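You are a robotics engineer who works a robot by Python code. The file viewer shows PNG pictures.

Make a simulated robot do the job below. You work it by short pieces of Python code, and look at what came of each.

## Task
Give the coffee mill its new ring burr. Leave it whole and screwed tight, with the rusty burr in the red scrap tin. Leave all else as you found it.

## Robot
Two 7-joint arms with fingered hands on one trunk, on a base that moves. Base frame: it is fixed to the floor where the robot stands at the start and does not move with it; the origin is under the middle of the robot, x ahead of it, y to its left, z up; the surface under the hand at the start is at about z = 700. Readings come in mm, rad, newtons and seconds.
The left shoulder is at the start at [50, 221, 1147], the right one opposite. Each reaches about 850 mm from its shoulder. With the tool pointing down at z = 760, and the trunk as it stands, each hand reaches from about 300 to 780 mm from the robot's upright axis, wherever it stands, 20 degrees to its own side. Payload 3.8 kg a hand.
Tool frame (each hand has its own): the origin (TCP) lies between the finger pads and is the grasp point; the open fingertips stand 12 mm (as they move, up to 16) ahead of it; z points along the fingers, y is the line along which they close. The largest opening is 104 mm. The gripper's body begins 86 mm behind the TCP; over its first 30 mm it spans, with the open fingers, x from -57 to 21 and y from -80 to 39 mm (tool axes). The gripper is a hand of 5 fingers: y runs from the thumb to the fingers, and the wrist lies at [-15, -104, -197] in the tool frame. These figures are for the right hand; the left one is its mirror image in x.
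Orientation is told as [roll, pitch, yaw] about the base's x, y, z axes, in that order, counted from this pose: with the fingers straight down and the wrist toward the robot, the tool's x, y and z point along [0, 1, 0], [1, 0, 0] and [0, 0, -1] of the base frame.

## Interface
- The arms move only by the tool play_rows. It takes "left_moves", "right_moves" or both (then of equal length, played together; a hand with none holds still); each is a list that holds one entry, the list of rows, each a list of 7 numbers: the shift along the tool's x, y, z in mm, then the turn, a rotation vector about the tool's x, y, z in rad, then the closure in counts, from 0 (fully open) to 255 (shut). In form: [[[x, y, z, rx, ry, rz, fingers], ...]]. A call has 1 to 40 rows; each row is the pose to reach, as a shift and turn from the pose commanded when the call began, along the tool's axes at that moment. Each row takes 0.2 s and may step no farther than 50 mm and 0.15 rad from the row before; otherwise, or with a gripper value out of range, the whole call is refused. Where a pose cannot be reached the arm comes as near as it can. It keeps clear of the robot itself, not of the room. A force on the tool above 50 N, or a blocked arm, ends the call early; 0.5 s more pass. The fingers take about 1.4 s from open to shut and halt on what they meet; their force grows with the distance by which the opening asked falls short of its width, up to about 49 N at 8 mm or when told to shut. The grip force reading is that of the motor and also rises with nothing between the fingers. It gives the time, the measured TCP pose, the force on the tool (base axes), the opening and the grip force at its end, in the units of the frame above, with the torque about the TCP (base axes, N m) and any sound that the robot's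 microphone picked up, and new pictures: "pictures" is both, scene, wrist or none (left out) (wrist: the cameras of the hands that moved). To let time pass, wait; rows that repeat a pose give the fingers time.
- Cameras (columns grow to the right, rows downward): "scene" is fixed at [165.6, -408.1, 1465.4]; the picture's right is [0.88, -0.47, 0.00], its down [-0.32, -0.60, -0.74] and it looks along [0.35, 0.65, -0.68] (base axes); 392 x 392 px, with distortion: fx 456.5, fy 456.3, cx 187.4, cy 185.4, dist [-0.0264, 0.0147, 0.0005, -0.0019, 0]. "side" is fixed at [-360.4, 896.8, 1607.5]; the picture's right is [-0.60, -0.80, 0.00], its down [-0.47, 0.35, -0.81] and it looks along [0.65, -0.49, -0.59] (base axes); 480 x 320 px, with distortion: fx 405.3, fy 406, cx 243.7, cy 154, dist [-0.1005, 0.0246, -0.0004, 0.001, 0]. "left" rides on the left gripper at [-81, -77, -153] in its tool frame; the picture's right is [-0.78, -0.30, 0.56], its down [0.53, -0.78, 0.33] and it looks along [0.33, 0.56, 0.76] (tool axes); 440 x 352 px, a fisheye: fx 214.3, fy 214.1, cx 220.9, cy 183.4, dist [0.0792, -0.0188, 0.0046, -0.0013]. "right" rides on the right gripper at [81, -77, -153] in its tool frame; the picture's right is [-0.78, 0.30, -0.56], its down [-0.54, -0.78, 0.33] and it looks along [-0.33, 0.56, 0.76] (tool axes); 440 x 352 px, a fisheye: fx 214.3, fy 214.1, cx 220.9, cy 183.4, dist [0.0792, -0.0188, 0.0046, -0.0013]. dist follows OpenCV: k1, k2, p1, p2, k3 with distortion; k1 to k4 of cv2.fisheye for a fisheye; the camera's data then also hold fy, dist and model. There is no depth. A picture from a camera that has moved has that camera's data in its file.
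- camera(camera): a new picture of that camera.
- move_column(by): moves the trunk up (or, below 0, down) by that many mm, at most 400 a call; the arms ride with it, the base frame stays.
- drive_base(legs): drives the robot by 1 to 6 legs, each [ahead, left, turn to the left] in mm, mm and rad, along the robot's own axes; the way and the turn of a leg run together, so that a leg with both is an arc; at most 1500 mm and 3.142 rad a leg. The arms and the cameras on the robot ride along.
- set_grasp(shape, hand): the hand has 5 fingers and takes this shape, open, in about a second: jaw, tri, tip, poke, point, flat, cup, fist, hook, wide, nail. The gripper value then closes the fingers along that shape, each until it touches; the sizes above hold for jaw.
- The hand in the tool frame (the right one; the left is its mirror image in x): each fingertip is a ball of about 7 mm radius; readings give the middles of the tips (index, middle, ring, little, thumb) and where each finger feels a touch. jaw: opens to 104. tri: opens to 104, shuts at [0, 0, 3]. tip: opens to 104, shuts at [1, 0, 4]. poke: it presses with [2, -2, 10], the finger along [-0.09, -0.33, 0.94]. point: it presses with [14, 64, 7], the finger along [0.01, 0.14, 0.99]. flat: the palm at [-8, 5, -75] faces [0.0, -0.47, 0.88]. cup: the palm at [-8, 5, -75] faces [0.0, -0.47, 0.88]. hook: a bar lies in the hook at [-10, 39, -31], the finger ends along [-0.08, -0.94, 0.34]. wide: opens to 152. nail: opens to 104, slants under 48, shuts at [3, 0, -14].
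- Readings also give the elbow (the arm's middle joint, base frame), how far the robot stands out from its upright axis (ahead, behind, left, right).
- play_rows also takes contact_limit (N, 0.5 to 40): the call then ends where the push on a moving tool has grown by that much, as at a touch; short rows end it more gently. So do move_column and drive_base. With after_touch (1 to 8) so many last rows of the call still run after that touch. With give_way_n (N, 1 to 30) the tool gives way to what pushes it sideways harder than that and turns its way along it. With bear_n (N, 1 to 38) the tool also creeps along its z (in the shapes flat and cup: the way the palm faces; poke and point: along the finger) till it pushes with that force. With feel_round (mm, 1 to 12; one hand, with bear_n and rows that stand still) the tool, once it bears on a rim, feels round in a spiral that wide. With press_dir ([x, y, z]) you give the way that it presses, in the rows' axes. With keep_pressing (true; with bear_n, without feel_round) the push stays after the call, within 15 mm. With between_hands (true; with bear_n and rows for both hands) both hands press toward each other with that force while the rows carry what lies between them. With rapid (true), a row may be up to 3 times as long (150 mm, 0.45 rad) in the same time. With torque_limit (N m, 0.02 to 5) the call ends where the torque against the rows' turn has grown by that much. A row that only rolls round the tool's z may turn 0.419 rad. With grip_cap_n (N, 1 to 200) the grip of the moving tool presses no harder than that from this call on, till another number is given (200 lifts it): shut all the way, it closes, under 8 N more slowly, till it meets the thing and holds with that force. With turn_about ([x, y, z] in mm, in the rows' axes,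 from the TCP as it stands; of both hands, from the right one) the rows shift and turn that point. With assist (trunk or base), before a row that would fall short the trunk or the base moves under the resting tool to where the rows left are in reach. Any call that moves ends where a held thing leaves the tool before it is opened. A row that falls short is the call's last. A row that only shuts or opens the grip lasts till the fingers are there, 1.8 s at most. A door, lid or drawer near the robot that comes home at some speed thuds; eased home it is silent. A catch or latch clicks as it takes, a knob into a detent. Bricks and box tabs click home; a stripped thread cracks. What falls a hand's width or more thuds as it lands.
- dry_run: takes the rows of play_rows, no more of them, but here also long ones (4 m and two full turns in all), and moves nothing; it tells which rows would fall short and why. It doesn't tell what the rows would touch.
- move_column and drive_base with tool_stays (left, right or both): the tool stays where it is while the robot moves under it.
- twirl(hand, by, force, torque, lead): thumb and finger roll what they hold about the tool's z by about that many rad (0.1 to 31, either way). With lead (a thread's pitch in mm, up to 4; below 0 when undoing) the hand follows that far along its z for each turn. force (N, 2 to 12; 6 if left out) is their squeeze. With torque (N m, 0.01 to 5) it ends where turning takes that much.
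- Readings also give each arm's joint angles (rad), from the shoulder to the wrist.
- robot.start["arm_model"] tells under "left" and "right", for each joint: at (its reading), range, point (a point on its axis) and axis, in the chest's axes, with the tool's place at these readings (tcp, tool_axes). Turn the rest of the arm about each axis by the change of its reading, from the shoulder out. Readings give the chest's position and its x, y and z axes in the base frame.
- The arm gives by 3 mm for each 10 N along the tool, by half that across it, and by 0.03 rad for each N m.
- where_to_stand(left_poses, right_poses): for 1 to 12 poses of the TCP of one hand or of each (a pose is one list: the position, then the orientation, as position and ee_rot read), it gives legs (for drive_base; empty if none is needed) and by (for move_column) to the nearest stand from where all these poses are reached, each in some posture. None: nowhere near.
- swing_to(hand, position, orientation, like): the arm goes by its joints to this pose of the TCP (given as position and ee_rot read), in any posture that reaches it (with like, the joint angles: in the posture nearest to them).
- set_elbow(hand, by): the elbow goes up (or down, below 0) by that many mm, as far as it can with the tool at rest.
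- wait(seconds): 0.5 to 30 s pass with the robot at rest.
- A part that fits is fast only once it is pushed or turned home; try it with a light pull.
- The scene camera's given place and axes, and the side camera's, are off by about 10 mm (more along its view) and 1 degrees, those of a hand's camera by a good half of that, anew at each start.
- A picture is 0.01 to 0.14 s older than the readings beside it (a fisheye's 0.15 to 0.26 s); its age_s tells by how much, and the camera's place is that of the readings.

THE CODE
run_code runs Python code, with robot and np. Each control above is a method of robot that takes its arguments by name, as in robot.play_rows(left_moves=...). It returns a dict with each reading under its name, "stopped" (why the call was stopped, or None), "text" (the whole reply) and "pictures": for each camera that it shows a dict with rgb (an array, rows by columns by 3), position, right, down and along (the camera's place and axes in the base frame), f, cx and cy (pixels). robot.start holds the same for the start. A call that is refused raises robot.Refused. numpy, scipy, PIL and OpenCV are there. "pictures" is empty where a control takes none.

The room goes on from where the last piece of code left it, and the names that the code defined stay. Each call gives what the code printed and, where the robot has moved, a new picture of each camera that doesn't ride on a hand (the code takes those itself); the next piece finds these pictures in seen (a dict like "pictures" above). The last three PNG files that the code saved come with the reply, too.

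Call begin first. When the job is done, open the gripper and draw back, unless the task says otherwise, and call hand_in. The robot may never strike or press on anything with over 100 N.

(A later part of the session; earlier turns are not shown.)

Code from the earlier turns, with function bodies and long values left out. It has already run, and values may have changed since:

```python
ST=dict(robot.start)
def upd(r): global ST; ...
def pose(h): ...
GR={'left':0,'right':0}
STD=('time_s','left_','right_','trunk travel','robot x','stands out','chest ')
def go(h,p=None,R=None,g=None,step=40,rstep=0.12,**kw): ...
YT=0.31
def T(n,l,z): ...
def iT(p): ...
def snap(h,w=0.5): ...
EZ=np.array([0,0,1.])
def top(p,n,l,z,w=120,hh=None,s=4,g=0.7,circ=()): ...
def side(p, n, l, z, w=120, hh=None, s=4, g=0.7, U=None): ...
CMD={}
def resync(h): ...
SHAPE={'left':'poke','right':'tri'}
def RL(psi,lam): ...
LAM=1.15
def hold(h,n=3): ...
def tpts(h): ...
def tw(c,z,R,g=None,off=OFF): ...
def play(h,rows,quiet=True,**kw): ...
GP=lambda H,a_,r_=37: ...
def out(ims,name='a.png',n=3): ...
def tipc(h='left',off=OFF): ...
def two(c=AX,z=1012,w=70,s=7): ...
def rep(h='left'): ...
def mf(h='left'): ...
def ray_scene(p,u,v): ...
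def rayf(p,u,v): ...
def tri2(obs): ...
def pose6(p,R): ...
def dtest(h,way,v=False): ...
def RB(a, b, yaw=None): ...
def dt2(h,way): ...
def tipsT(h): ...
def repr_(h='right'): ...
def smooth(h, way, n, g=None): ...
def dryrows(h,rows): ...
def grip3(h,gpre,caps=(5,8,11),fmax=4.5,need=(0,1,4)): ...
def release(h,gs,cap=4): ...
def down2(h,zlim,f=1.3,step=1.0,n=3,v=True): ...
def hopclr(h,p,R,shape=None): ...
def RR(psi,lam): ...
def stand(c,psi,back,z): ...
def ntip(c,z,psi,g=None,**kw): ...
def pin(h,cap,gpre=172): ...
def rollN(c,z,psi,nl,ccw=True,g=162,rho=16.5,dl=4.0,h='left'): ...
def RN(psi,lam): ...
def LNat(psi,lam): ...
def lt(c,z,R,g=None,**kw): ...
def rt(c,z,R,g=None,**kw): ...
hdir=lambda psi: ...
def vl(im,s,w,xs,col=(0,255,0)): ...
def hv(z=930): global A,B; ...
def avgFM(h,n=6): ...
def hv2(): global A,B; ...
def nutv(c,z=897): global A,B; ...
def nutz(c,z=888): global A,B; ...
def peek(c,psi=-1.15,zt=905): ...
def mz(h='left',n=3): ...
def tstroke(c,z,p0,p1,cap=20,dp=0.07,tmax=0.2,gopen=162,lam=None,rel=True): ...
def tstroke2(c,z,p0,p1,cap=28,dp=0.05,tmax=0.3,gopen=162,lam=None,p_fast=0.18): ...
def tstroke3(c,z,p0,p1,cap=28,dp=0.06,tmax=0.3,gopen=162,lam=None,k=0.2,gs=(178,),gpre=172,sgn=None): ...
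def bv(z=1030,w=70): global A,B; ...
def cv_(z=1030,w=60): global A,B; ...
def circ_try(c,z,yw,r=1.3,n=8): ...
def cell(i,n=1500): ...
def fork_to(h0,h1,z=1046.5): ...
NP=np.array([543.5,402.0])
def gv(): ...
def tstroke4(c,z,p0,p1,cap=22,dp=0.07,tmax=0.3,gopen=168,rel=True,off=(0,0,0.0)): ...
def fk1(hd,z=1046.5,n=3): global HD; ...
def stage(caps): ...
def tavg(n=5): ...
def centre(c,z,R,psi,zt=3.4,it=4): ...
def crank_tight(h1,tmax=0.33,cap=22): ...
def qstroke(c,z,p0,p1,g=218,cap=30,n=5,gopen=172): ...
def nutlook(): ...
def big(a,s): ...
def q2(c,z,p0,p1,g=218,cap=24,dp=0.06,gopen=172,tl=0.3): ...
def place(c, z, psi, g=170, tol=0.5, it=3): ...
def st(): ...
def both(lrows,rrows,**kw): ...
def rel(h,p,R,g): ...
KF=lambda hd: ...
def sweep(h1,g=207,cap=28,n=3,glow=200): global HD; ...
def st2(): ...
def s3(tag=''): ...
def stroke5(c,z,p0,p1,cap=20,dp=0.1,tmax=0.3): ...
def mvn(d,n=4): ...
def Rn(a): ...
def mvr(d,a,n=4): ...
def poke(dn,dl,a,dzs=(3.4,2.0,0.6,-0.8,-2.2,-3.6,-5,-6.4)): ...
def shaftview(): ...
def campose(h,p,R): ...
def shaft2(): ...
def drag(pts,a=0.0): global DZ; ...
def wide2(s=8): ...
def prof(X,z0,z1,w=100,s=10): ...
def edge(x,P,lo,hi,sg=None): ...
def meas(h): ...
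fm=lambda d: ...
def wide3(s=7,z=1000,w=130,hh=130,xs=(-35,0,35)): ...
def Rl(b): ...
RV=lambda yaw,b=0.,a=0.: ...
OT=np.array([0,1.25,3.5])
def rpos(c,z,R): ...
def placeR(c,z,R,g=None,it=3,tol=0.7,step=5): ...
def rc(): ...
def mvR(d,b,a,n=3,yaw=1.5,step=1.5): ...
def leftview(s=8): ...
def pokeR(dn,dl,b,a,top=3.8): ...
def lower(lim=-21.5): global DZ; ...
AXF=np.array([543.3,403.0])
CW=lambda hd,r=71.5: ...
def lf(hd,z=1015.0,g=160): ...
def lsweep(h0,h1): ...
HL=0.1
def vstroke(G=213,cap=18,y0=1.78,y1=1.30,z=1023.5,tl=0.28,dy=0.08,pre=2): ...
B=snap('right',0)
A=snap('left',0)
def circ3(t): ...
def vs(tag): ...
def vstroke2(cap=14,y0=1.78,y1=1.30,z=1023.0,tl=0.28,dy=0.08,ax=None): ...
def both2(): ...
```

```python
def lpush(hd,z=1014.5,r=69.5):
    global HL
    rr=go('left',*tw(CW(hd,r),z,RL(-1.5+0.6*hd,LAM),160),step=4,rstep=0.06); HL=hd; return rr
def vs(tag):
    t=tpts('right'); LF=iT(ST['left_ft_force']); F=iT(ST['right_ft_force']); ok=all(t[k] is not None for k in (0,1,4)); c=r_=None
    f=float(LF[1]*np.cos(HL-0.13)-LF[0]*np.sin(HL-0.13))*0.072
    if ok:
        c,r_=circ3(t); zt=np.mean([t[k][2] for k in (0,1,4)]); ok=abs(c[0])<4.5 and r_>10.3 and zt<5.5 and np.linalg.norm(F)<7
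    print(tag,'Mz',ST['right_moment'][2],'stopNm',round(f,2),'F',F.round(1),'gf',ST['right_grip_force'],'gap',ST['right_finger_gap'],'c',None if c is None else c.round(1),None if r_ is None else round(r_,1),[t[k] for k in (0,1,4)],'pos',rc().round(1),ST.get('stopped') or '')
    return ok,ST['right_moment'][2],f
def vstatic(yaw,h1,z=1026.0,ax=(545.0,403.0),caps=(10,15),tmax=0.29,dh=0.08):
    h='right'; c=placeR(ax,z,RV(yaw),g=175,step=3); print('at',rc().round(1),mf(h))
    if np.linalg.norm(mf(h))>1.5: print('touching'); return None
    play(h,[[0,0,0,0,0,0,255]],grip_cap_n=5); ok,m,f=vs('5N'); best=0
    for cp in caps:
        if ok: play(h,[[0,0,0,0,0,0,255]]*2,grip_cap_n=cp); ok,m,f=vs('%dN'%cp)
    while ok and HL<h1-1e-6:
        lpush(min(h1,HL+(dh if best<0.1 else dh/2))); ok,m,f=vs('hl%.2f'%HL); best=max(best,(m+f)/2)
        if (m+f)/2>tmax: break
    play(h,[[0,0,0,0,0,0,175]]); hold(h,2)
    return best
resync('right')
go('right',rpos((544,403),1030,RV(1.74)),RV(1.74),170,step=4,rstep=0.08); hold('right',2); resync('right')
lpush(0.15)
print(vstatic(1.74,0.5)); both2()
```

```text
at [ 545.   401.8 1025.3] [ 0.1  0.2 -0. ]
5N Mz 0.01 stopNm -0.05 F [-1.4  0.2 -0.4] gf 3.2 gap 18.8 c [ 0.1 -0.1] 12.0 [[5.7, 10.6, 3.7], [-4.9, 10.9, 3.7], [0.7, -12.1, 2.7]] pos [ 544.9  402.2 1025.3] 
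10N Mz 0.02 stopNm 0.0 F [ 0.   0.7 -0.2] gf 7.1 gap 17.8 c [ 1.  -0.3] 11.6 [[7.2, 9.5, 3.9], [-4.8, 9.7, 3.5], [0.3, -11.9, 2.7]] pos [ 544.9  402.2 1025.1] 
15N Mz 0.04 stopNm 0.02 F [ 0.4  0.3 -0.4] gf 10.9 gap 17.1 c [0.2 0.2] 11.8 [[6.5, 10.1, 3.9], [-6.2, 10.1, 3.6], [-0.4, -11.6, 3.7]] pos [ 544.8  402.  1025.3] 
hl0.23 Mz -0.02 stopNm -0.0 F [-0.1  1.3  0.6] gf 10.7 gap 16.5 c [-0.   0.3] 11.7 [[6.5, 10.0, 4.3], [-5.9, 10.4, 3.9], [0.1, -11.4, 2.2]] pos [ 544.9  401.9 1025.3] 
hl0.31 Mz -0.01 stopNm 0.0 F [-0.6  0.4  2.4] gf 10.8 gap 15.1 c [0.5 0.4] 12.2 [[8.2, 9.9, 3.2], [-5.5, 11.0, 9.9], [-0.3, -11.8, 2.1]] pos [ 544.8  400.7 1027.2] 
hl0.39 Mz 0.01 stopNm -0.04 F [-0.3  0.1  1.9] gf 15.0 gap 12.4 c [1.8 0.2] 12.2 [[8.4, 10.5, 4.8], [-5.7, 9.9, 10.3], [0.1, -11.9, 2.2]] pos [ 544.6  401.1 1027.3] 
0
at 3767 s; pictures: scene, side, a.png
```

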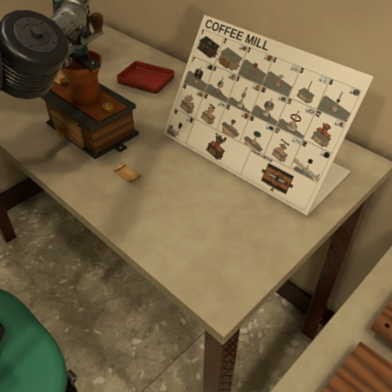

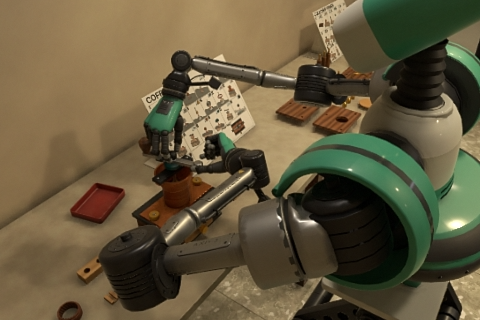

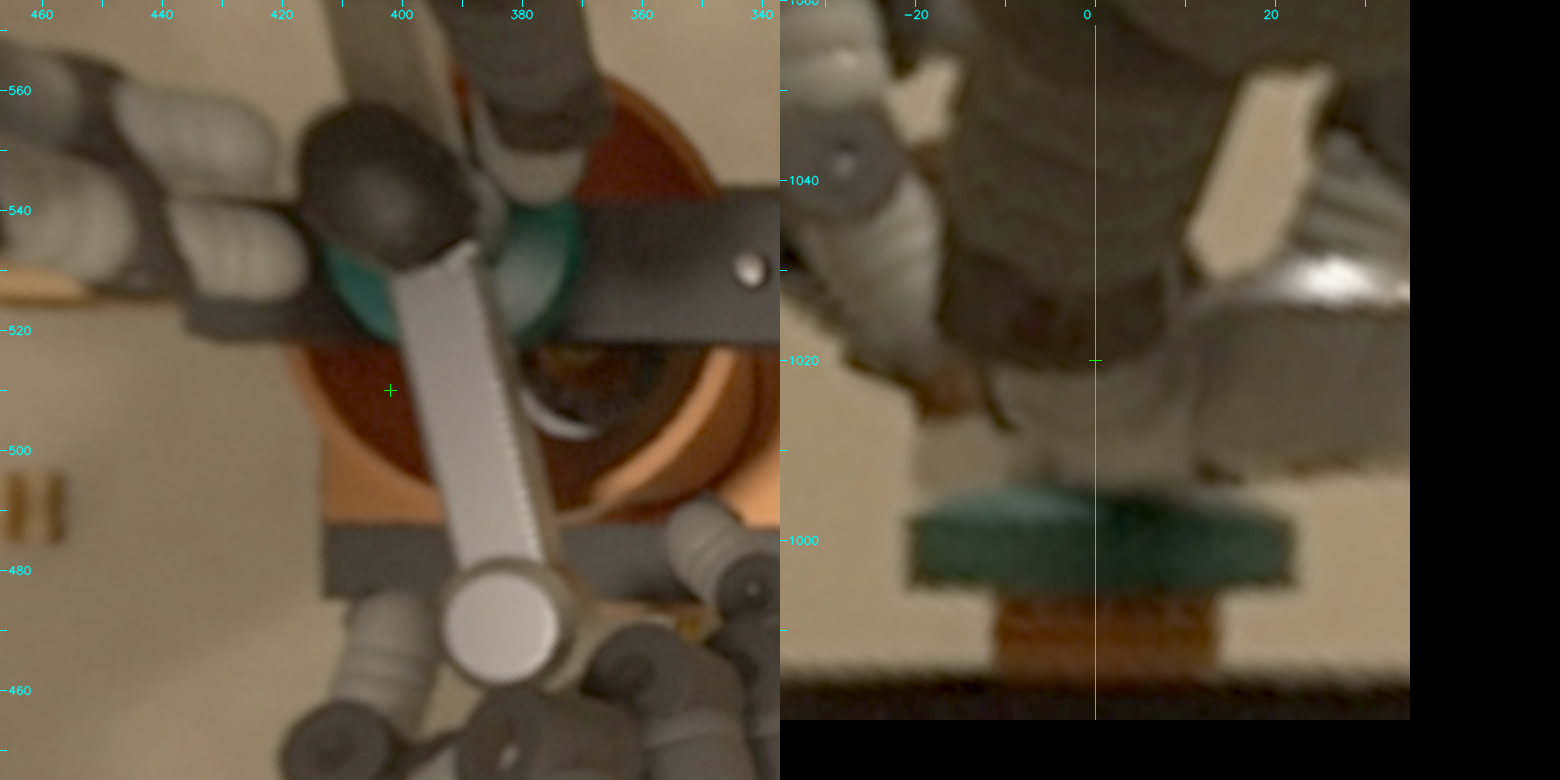

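```python
go('right',rpos((544,403),1046,RV(1.95)),RV(1.95),170,step=6,rstep=0.08); hold('right',2); resync('right')
ok=lsweep(HL,-0.45) and lsweep(-0.45,0.05); lpush(0.12); hold('left',1)
def vturn(y0=1.95,y1=1.25,z=1026.5,ax=(544.5,403.0),caps=(7,),tmax=0.29,dy=0.14):
    h='right'; c=placeR(ax,z,RV(y0),g=175,step=4); P=T(*c); print('at',rc().round(1),mf(h))
    if np.linalg.norm(mf(h))>1.5: print('touching'); return None
    play(h,[[0,0,0,0,0,0,255]],grip_cap_n=5); ok,m,f=vs('5N'); best=0
    for cp in caps:
        if ok: play(h,[[0,0,0,0,0,0,255]]*2,grip_cap_n=cp); ok,m,f=vs('%dN'%cp)
    y=y0
    while ok and y>y1+1e-6:
        y=max(y1,y-(dy if best<0.1 else dy/2)); go(h,P-RV(y)@OT,RV(y),255,rstep=0.07); ok,m,f=vs('y%.2f'%y); best=max(best,(m+f)/2)
        if (m+f)/2>tmax: break
    play(h,[[0,0,0,0,0,0,175]]); hold(h,2)
    return best
print(vturn()); both2()
```

```text
0.07 [ 472.   400.  1016.2] [-0.   0.2 -0.2] [] 
-0.24 [ 474.4  420.7 1015.3] [-0.3 -0.3  0.2] [] 
-0.45 [ 478.5  434.4 1017.2] [ 0.3 -0.2 -0.2] [] 
-0.15 [ 471.7  413.2 1016. ] [ 0.   0.1 -0.2] [] 
0.05 [ 471.5  399.8 1015.2] [-0.3  0.2 -0. ] [] 
at [ 544.5  402.3 1026.7] [0.2 0.1 0.1]
5N Mz -0.02 stopNm -0.08 F [-0.1 -0.3  1.7] gf 3.7 gap 14.6 c [2.6 1. ] 12.1 [[7.3, 12.1, 4.3], [-5.5, 9.9, 9.7], [-0.7, -10.6, 2.4]] pos [ 544.7  402.5 1027.3] 
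7N Mz -0.03 stopNm 0.01 F [ 2.4  1.9 13.1] gf 6.7 gap 11.4 c [2.4 1.3] 12.0 [[7.9, 11.9, 8.7], [-6.0, 9.8, 9.8], [1.5, -10.7, 9.5]] pos [ 544.9  404.3 1035.3] 
0
at 3787 s; pictures: scene, side, a.png
```

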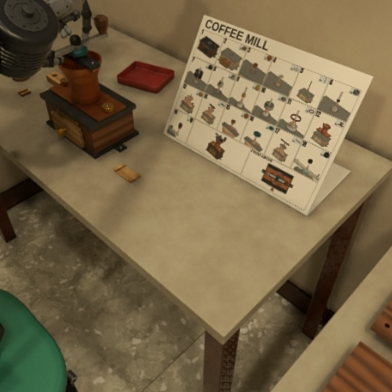

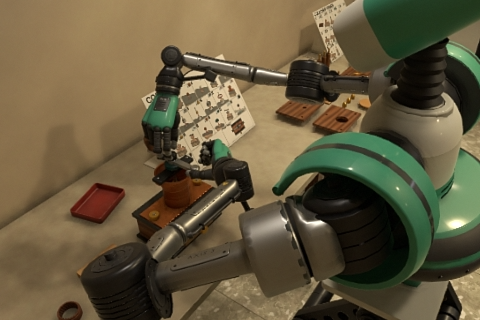

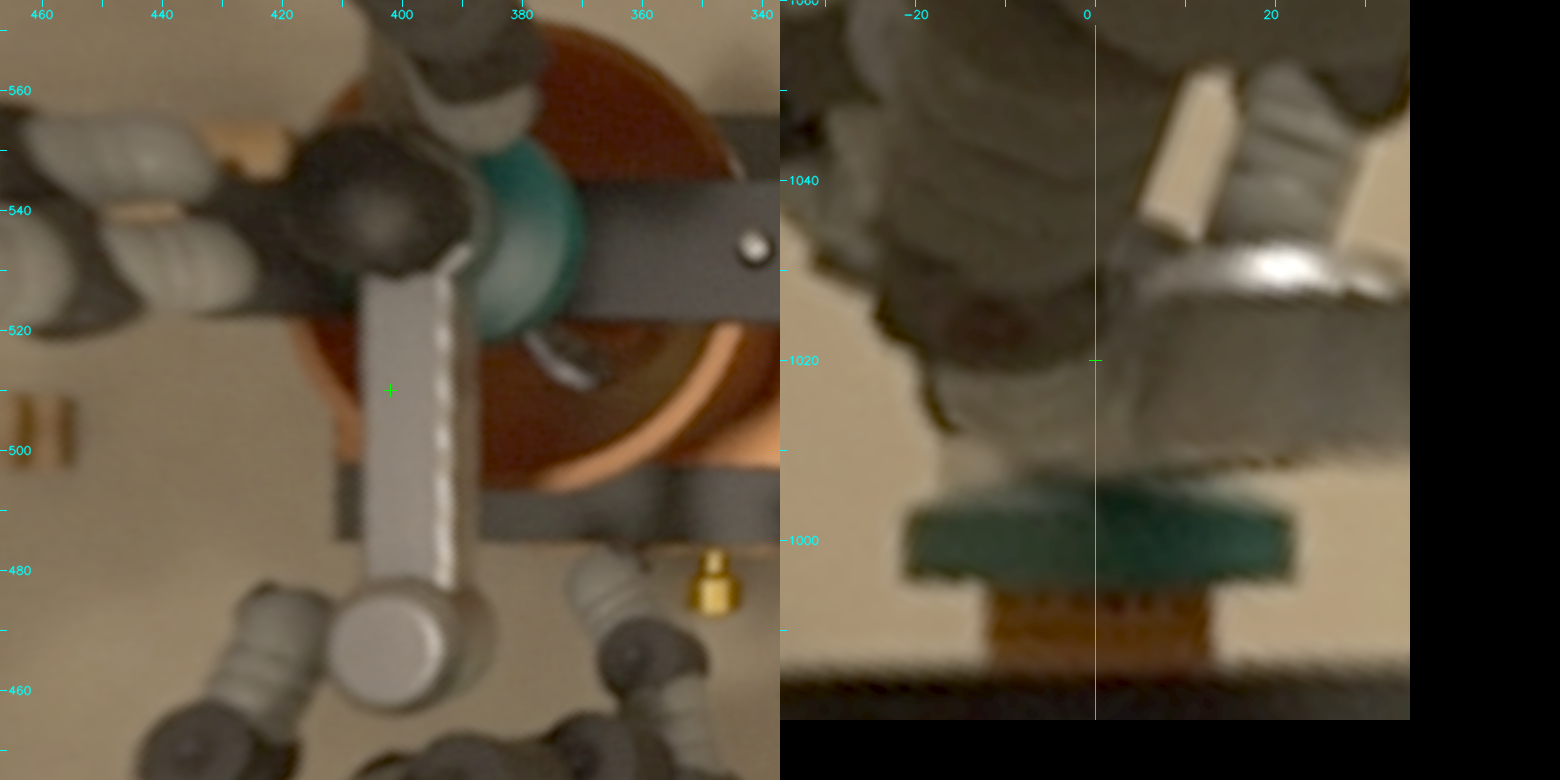

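```python
go('left',*tw(CW(0.12,72),1046,RL(-1.5,LAM),160),step=8); go('left',*tw((485,425),1042,RL(-1.5,LAM),90),step=8,contact_limit=2.5); hold('left',2)
resync('right'); R1=RV(1.62)
go('right',rpos((544,403),1032,R1),R1,160,step=4,rstep=0.08); hold('right',2); resync('right')
c=placeR((544,403),1025.5,R1,g=165,step=3); 
def cl():
    A=snap('left',0); return side(A,*NP,1035,80,70,8,g=0.55)
def vv(tag):
    f=ST['right_fingertips']; t=tpts('right'); print(tag,'gf',ST['right_grip_force'],'gap',ST['right_finger_gap'],'F',iT(ST['right_ft_force']).round(1),rc().round(1),[(f[k],t[k]) for k in (0,1,4)])
ims=[cl()]; vv('open')
for cp in (4,7,10,14,18):
    play('right',[[0,0,0,0,0,0,255]]*2,grip_cap_n=cp); hold('right',1); vv(cp); ims.append(cl())
    if abs(ST['right_ft_force'][2])>6: break
play('right',[[0,0,0,0,0,0,165]]); hold('right',2)
out(ims,'a.png',3)
```

```text
open gf 0.0 gap 35.2 F [-0.4  0.2  0. ] [ 542.4  404.8 1025.6] [([8.1, 26.9, 4.0], None), ([-8.6, 24.5, 3.7], None), ([-0.3, -26.9, 3.4], None)]
4 gf 4.2 gap 14.2 F [1.2 0.7 0.6] [ 542.6  404.7 1025.6] [([10.9, 12.1, 3.2], [7.4, 9.0, 3.8]), ([-9.5, 11.1, 5.2], [-4.2, 7.6, 3.3]), ([0.3, -18.7, 3.4], [1.1, -13.5, 3.5])]
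7 gf 6.9 gap 14.2 F [-0.8 -0.4 -0.7] [ 542.7  404.7 1025.6] [([8.8, 12.8, 4.9], [7.6, 10.8, 5.3]), ([-9.5, 11.1, 5.2], [-5.3, 8.1, 3.9]), ([-0.6, -17.6, 2.8], [0.5, -14.5, 3.3])]
10 gf 10.1 gap 13.7 F [ 1.4 -0.3 -0.2] [ 542.7  404.8 1025.6] [([8.8, 12.8, 4.9], [8.1, 9.9, 5.1]), ([-7.4, 11.6, 3.7], [-4.5, 9.1, 7.1]), ([-0.8, -18.0, 2.8], [1.0, -13.5, 2.5])]
14 gf 13.8 gap 13.7 F [ 1.4  0.6 -1.4] [ 542.8  404.8 1025.4] [([9.0, 12.9, 4.8], [7.9, 9.9, 4.2]), ([-9.0, 11.3, 4.4], [-5.2, 8.0, 6.8]), ([-1.0, -17.6, 1.9], [0.4, -12.0, 1.2])]
18 gf 17.8 gap 12.2 F [0.9 0.6 0.7] [ 542.7  404.7 1025.5] [([9.6, 12.5, 4.8], [8.0, 10.5, 4.8]), ([-8.8, 11.3, 3.1], [-6.9, 8.1, 6.6]), ([-1.1, -17.0, 3.0], [0.2, -12.9, 3.4])]
at 3803 s; pictures: scene, side, a.png
```

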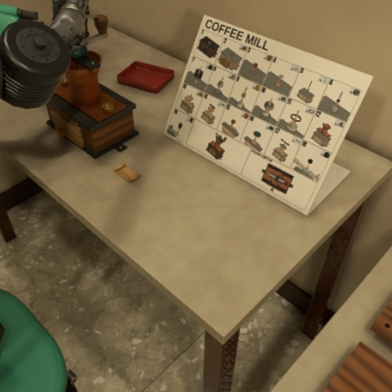

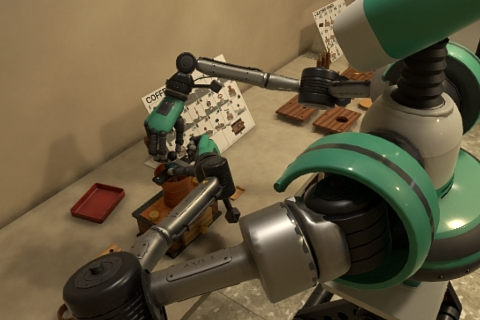

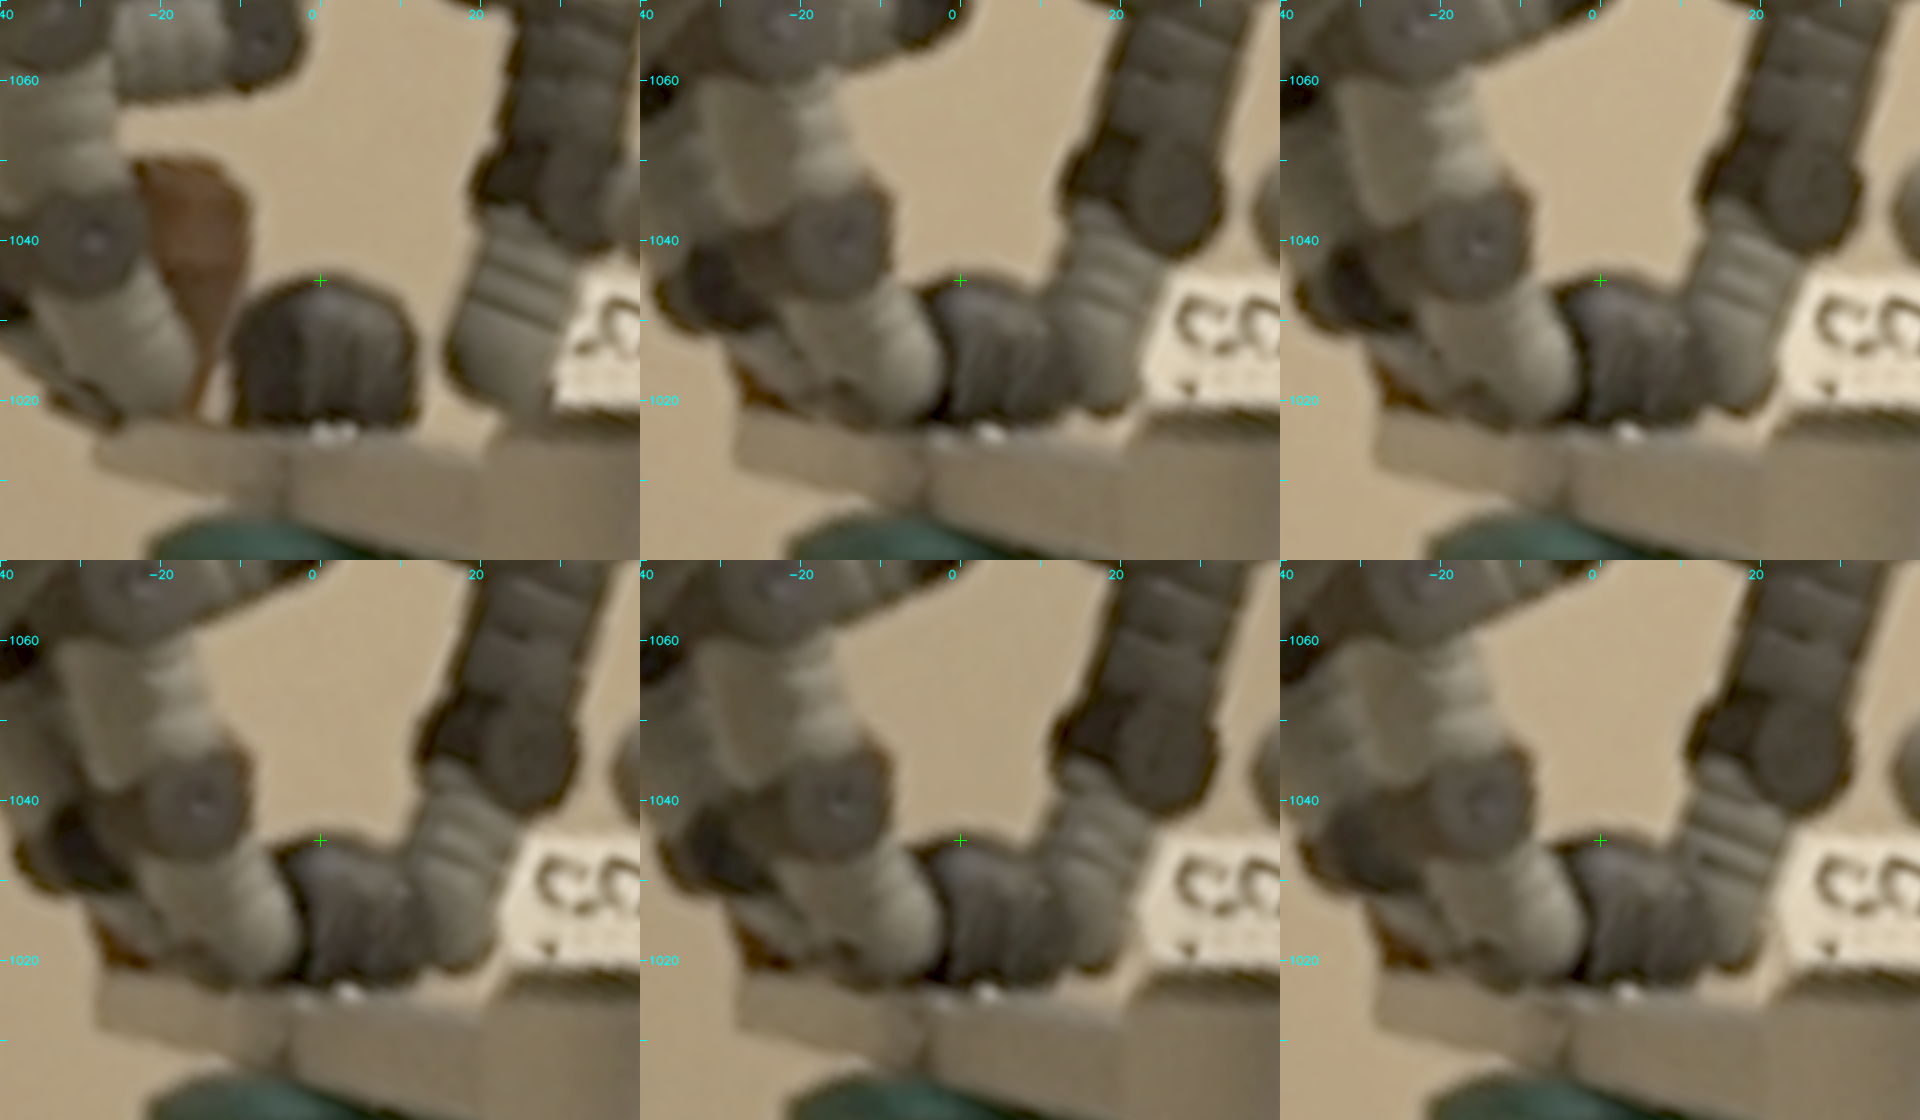

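```python
go('left',*tw(CW(0.08,72),1046,RL(-1.45,LAM),160),step=8); hold('left',1)
B=snap('right',0); im0=top(B,490,402,1020,100,100,6,g=0.6)
r=go('left',*tw(CW(0.03,69.5),1014.5,RL(-1.48,LAM),160),step=5,contact_limit=2.5); hold('left',2); rep()
resync('left'); lpush(0.13); hold('left',2); rep()
p,R=CMD['right']; go('right',p+EZ*25,R,step=8); hold('right',1)
upd(robot.set_grasp(shape='tip',hand='right')); resync('right'); GR['right']=0; SHAPE['right']='tip'
play('right',[[0,0,0,0,0,0,170]]); hold('right',1); repr_('right')
B=snap('right',0); out([im0,top(B,510,402,1020,130,130,6,g=0.6)],'a.png')
```

```text
3806.6 tip [ 471.7  400.9 1014.6] d [-2.1 -0.   0.1] F [-0.2  0.5  0.1] M [-0. -0. -0.] gap 40.0 gf 0.1 I [0.4, 26.5, 3.3] T [-0.3, -26.6, 2.9] touch [] 
3807.9 tip [ 475.6  393.5 1015.1] d [ 1.2 -0.5  0.6] F [-0.2 -0.2  0. ] M [-0. -0. -0.] gap 40.0 gf 0.1 I [0.4, 26.5, 3.3] T [-0.3, -26.6, 2.9] touch [] 
3812.4 tcp [ 542.9  405.  1054.4] d [ 0.1 -0.  -0.1] mF [-0.1  0.2  0.1] M [0.0, 0.0, 0.01] gap 35.5 gf 0.0 tips [[-0.2, 25.1, 3.3], [-9.6, -3.6, -47.0], [0.2, -26.0, 3.2]] 
     touch []
at 3812 s; pictures: scene, side, a.png
```

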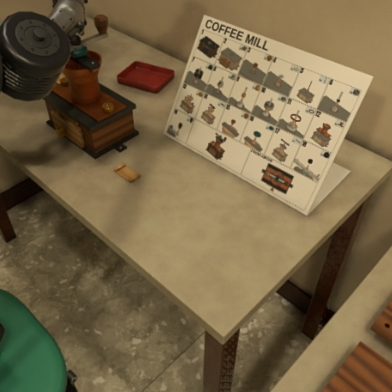

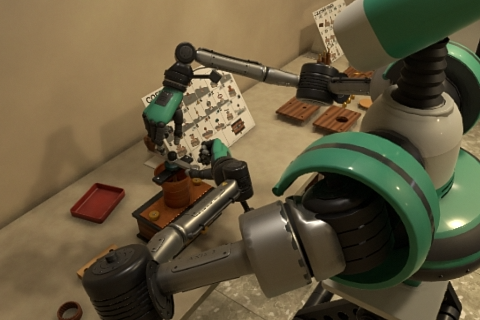

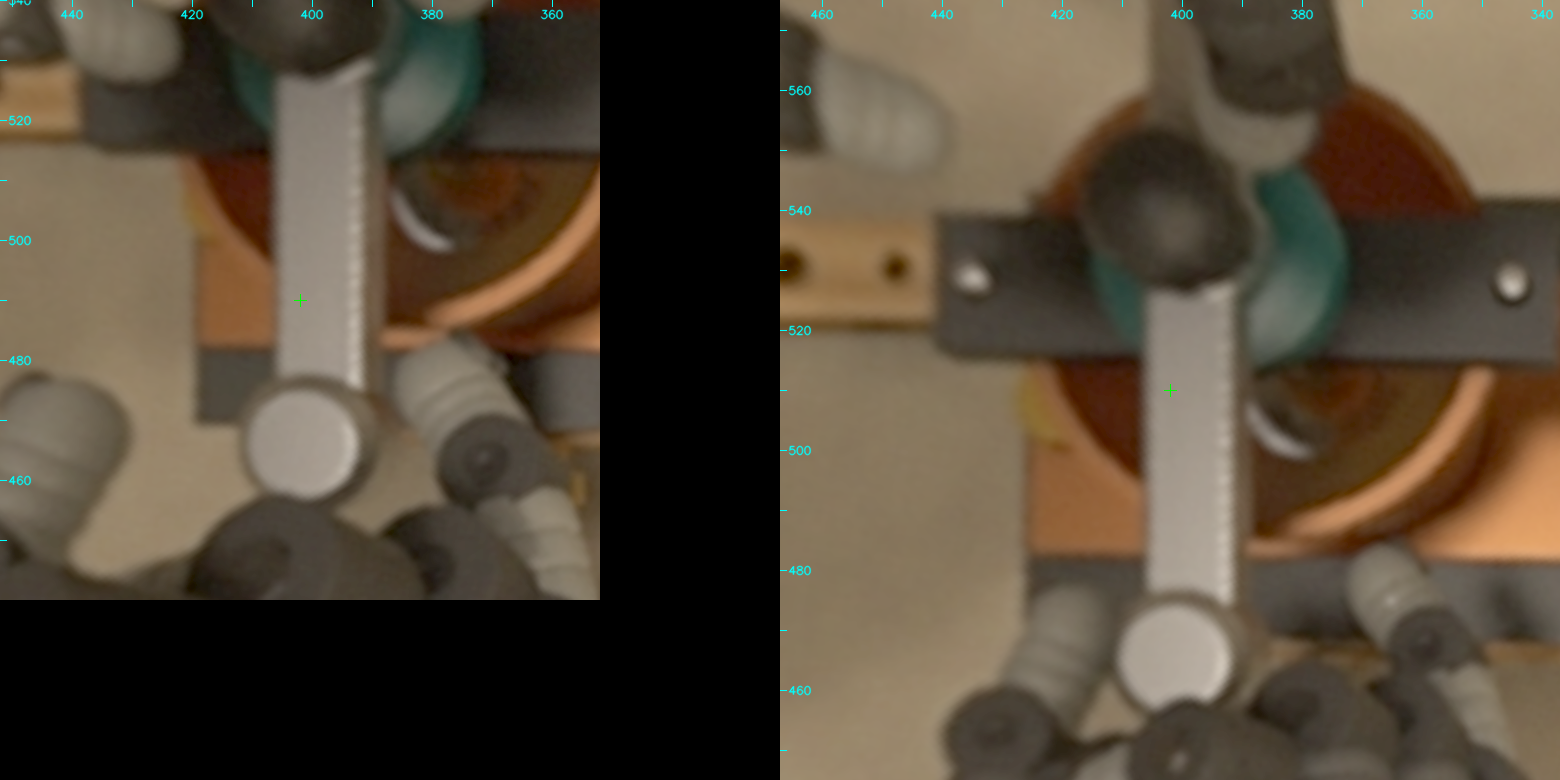

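```python
OT=np.array([0,0,3.5]); R1=RV(1.6)
r=go('right',rpos((542,401),1027,R1),R1,170,step=5,contact_limit=2.5); hold('right',1)
c=placeR((542,401),1025.2,R1,g=172,step=2); print(c,rc(),mf('right'))
play('right',[[0,0,0,0,0,0,255]],grip_cap_n=4); hold('right',2)
def tv(n=4):
    v=[]
    for i in range(n):
        hold('right',1); t=tpts('right'); f=ST['right_fingertips']
        if t[0] is not None and t[4] is not None: v.append([t[0],t[4],f[0],f[4]])
    return np.mean(v,0) if v else None
a=tv(); print(None if a is None else a.round(1).tolist(),mf('right'),rc())
play('right',[[0,0,0,0,0,0,180]]); hold('right',1)
```

```text
[ 539.4  402.8 1024.3] [ 544.7  399.5 1025.6] [-0.  -0.1  0.3]
[[1.0, 12.8, 3.5], [1.0, -12.0, 3.5], [-0.2, 17.8, 4.2], [0.5, -18.2, 4.3]] [ 0.4  0.4 -0.1] [ 544.6  399.7 1025.7]
at 3822 s; pictures: scene, side
```

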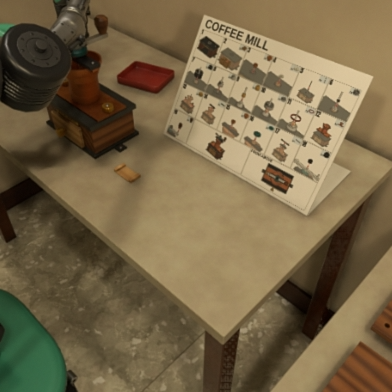

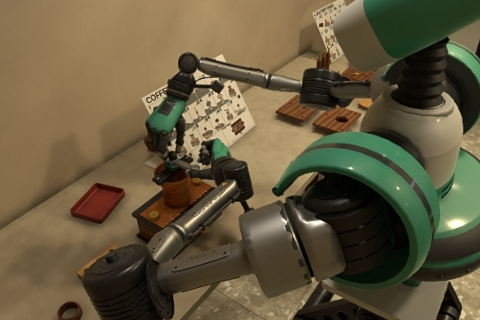

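```python
def approachR(c,z,R,g=172,up=14,it=3,tol=0.8):
    tgt=T(c[0],c[1],z); cm=tgt.copy()
    for k in range(it):
        go('right',cm+EZ*up-R@OT,R,g,step=7,rstep=0.08); hold('right',1)
        go('right',cm-R@OT,R,g,step=4); hold('right',2)
        p,Rm=pose('right'); e=tgt-(p+Rm@OT); print('   e',iT(e).round(1),mf('right'))
        if np.linalg.norm(e)<tol+0.3 and abs(e[2])<tol*0.75: break
        if k<it-1: cm=cm+e*0.8
    return iT(cm)
p,R=CMD['right']; go('right',p+EZ*15,R,step=6); hold('right',3); resync('right')
c=approachR((542,400),1025.2,R1); print(c,rc())
```

```text
e [1.2 0.5 1.1] [ 0.1 -0.1  0.2]
   e [ 0.1 -1.3 -0.2] [ 0.1 -0.2 -0.2]
   e [-1.   0.8  0.6] [-0.1 -0.1  0.4]
[ 543.   399.4 1025.9] [ 543.   399.2 1024.6]
at 3831 s; pictures: scene, side
```

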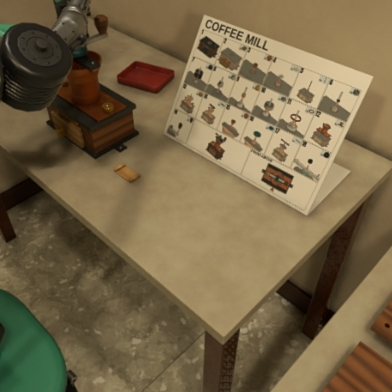

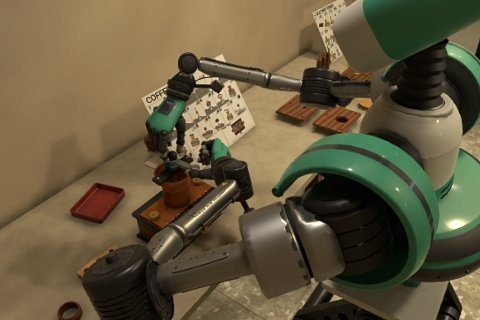

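```python
def twl(by,force,torque=None,**kw):
    if torque is not None: kw['torque']=torque
    r=upd(robot.twirl(hand='right',by=by,force=force,**kw))
    for ln in r['text'].split('\n'):
        if not ln.startswith(STD) and 'joints allow' not in ln and ln.strip(): print('   >>',ln[:220])
    repr_('right'); print('LF',iT(ST['left_ft_force']),tpts('left')); return r
r=twl(3.0,6,0.1)
both2()
```

```text
>> fingers rolled: 2.374
   >> strokes: 3
   >> stopped: it turns too hard, or the strokes slip, at about 0.00 N m
3870.5 tcp [ 525.5  396.7 1026.8] d [-17.5  -2.7  -2.6] mF [-0.1 -0.1  0.4] M [-0.01, 0.02, -0.01] gap 36.0 gf 0.1 tips [[-0.2, 27.0, 3.9], [-8.6, -4.5, -46.7], [-0.7, -27.1, 3.5]] 
     touch [] it turns too hard, or the strokes slip, at about 0.00 N m
LF [0.8 0.8 1.2] [None, None, None, None, None]
at 3871 s; pictures: scene, side, a.png
```

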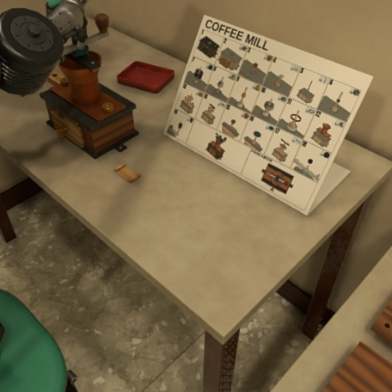

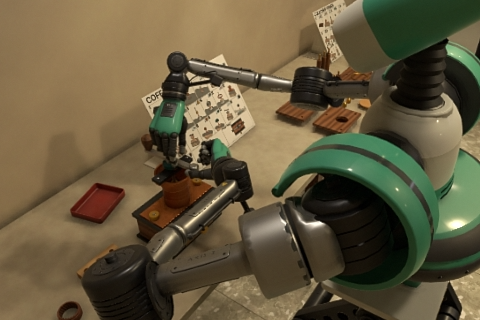

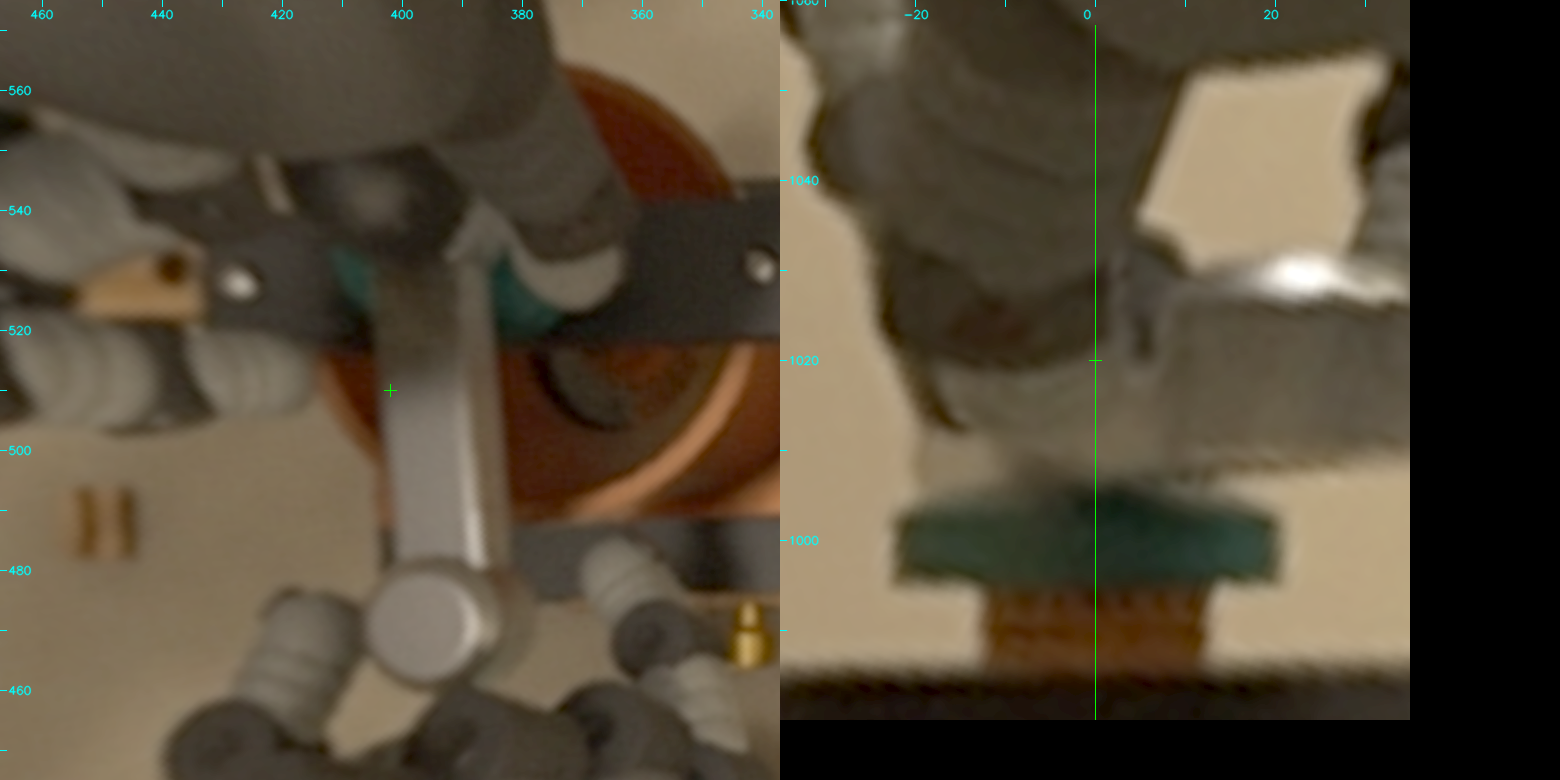

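```python
resync('right'); p,R=CMD['right']; go('right',p+EZ*28,R,step=7,contact_limit=3); hold('right',1)
upd(robot.set_grasp(shape='tri',hand='right')); GR['right']=0; SHAPE['right']='tri'; OT=np.array([0,1.25,3.5]); resync('right')
go('right',rpos((543,402),1050,RV(1.9)),RV(1.9),170,step=7,rstep=0.08); hold('right',3); resync('right')
r=go('right',rpos((543,402),1028,RV(1.9)),RV(1.9),170,step=6,contact_limit=2.5); hold('right',1)
def lstroke(ax=(543,402),z=1025.3,y0=1.9,y1=1.35,cap=5):
    h='right'; P=T(ax[0],ax[1],z)
    go(h,P-RV(y0)@OT,RV(y0),175,step=3,rstep=0.12); hold(h,1)
    play(h,[[0,0,0,0,0,0,255]],grip_cap_n=cap); ok,m,f=vs('grip')
    if ok:
        go(h,P-RV(y1)@OT,RV(y1),255,rstep=0.11); hold(h,3); ok,m,f=vs('end '); print('     mean LF',mf('left'),'RF',mf('right'),tpts('left')[4])
    play(h,[[0,0,0,0,0,0,175]]); return ok
for i in range(4):
    if not lstroke(): break
both2()
```

```text
grip Mz 0.01 stopNm 0.02 F [ 0.2  0.8 -0.9] gf 3.1 gap 20.0 c None None [[6.0, 6.8, 4.6], None, None] pos [ 542.3  402.7 1026.1]
at 3880 s; pictures: scene, side, a.png
```

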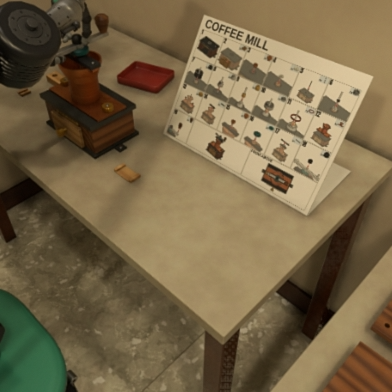

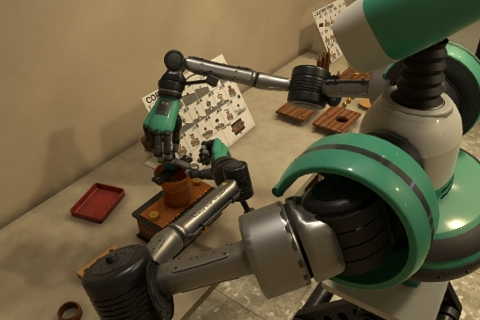

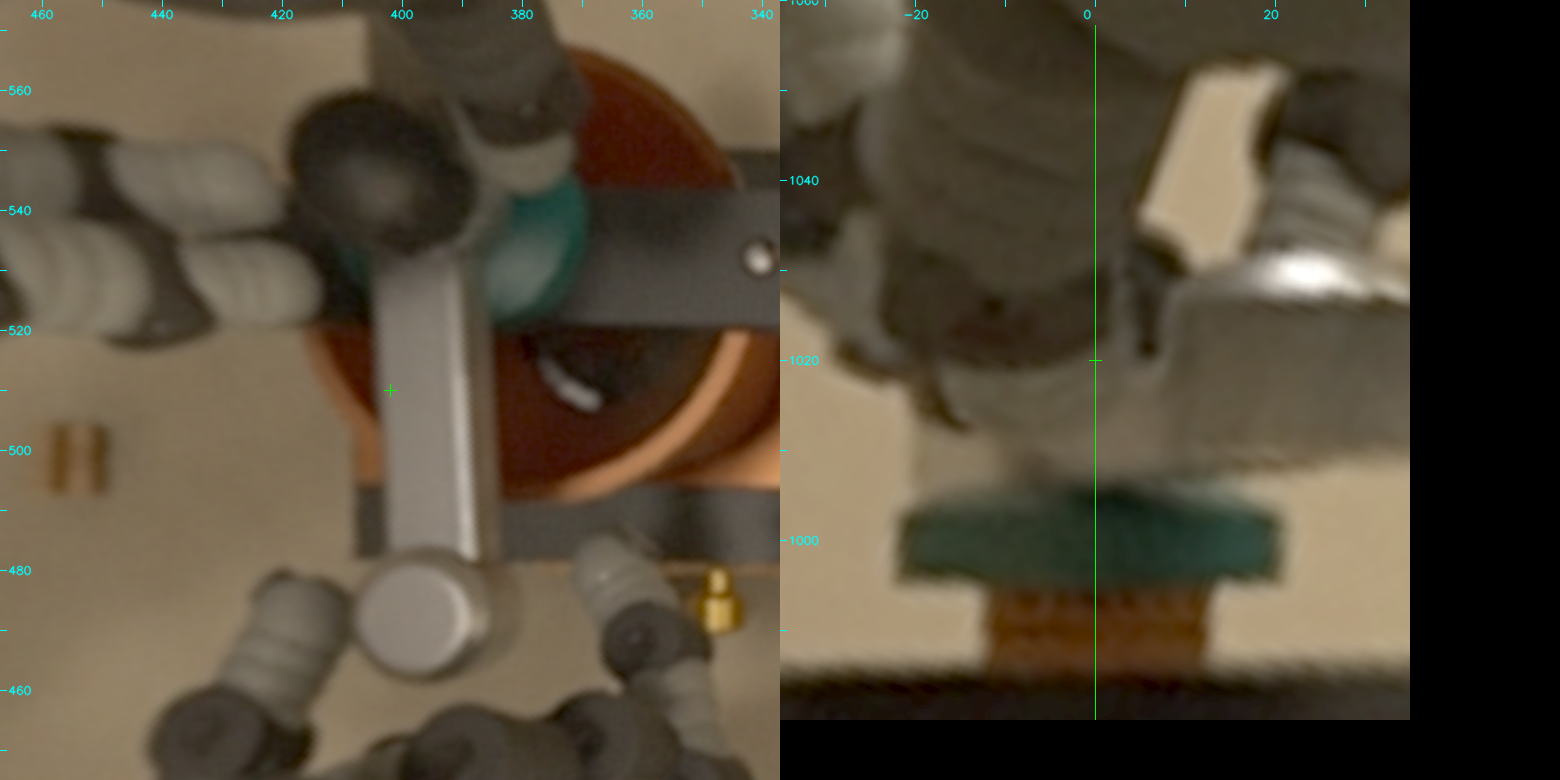

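```python
def lstroke(ax=(544.5,402.5),z=1024.8,y0=1.9,y1=1.35,cap=5):
    h='right'; P=T(ax[0],ax[1],z)
    go(h,P-RV(y0)@OT,RV(y0),178,step=3,rstep=0.12); hold(h,1)
    play(h,[[0,0,0,0,0,0,255]],grip_cap_n=cap); hold(h,3); ok,m,f=vs('grip')
    if ok:
        go(h,P-RV(y1)@OT,RV(y1),255,rstep=0.11); hold(h,3); ok,m,f=vs('end '); print('     mean LF',mf('left'),'RF',mf('right'),tpts('left')[4])
    play(h,[[0,0,0,0,0,0,178]]); return ok
for i in range(4):
    if not lstroke(): break
both2()
```

```text
grip Mz -0.05 stopNm -0.05 F [0.  0.  0.9] gf 3.1 gap 16.4 c [-2.7 -1. ] 11.6 [[5.6, 7.1, 4.0], [-5.9, 10.1, 4.1], [-0.7, -12.4, 3.0]] pos [ 544.3  403.9 1024.4] 
end  Mz -0.02 stopNm 0.03 F [-0.6  0.4  4. ] gf 2.8 gap 12.3 c None None [None, None, [-0.3, -12.3, 3.7]] pos [ 542.8  404.4 1028.8] 
     mean LF [-0.3  0.2 -0.1] RF [-0.5  0.3  2.3] None
at 3888 s; pictures: scene, side, a.png
```

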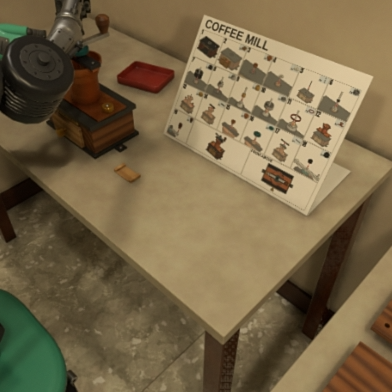

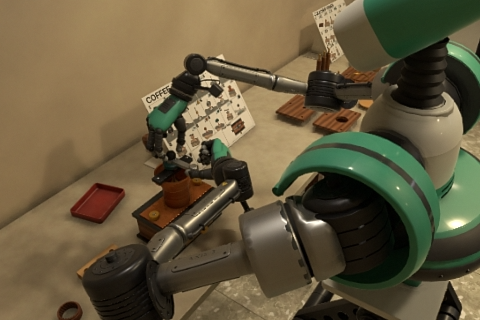

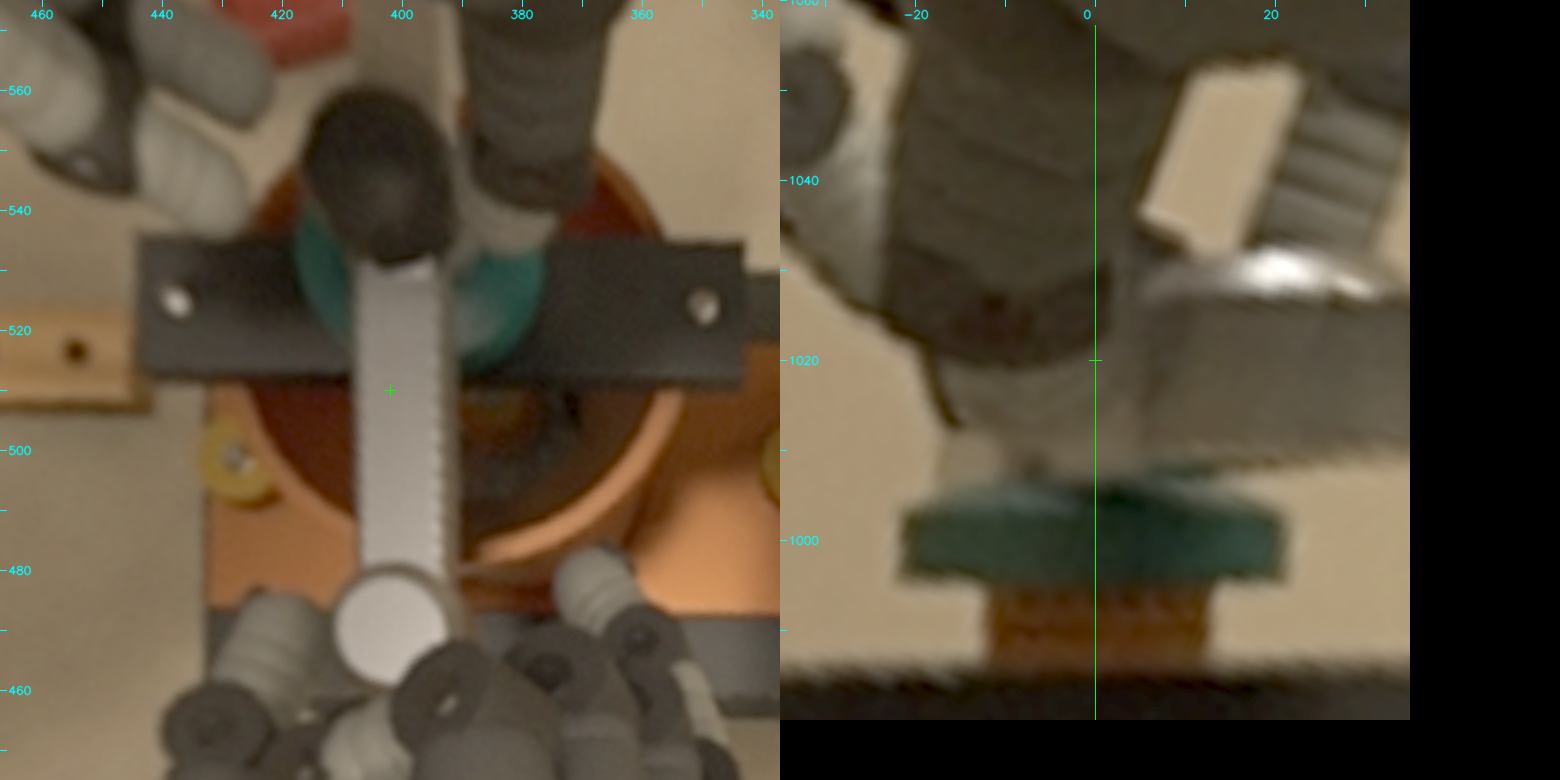

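```python
def hstroke(ax=(545.5,402.5),z=1025.0,y0=1.6,y1=0.95,lift=4.5,caps=(8,12),tmax=0.29,dy=0.13,ramp=None):
    h='right'; P=T(ax[0],ax[1],z)
    go(h,P+EZ*8-RV(y0)@OT,RV(y0),175,step=4,rstep=0.1); hold(h,1)
    go(h,P-RV(y0)@OT,RV(y0),175,step=3); hold(h,1)
    play(h,[[0,0,0,0,0,0,255]],grip_cap_n=5); hold(h,3); ok,m,f=vs('grip'); best=0; y=y0; up=0
    if ok:
        play(h,[[0,0,0,0,0,0,255]]*2,grip_cap_n=caps[0]); up=lift
        go(h,P+EZ*up-RV(y0)@OT,RV(y0),255,step=2); hold(h,2); ok,m,f=vs('lift'); print('    mean',mf(h))
    cap=caps[0]
    for cp in caps[1:]:
        if ok: play(h,[[0,0,0,0,0,0,255]]*2,grip_cap_n=cp); cap=cp; ok,m,f=vs('%dN'%cp)
    while ok and y>y1+1e-6:
        y=max(y1,y-(dy if best<0.06 else dy/2)); go(h,P+EZ*up-RV(y)@OT,RV(y),255,rstep=0.07); ok,m,f=vs('y%.2f'%y); best=max(best,(m+f)/2)
        if (m+f)/2>tmax: break
        if ok and ramp and ramp(best)>cap+1: cap=ramp(best); play(h,[[0,0,0,0,0,0,255]]*2,grip_cap_n=cap); ok,m,f=vs('%dN'%cap)
    play(h,[[0,0,0,0,0,0,255]],grip_cap_n=5); play(h,[[0,0,0,0,0,0,175]]); hold(h,2)
    return best
p,R=CMD['right']; go('right',p+EZ*12,R,step=6); hold('right',3); resync('right')
print(hstroke()); both2()
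```

```text
grip Mz 0.01 stopNm -0.0 F [-0.3  0.1  0.3] gf 4.0 gap 15.6 c [-0.1 -1.3] 11.6 [[5.4, 9.0, 4.5], [-6.6, 8.4, 4.3], [0.3, -12.9, 3.1]] pos [ 545.2  404.2 1026.6] 
lift Mz 0.0 stopNm -0.05 F [-0.1 -0.3 10.6] gf 4.9 gap 10.7 c [-0.4 -1.1] 12.4 [[7.1, 8.7, 8.5], [-4.7, 10.5, 10.6], [3.2, -12.9, 9.5]] pos [ 544.6  405.  1036. ] 
    mean [-0.  -0.5 11.4]
0
at 3899 s; pictures: scene, side, a.png
```

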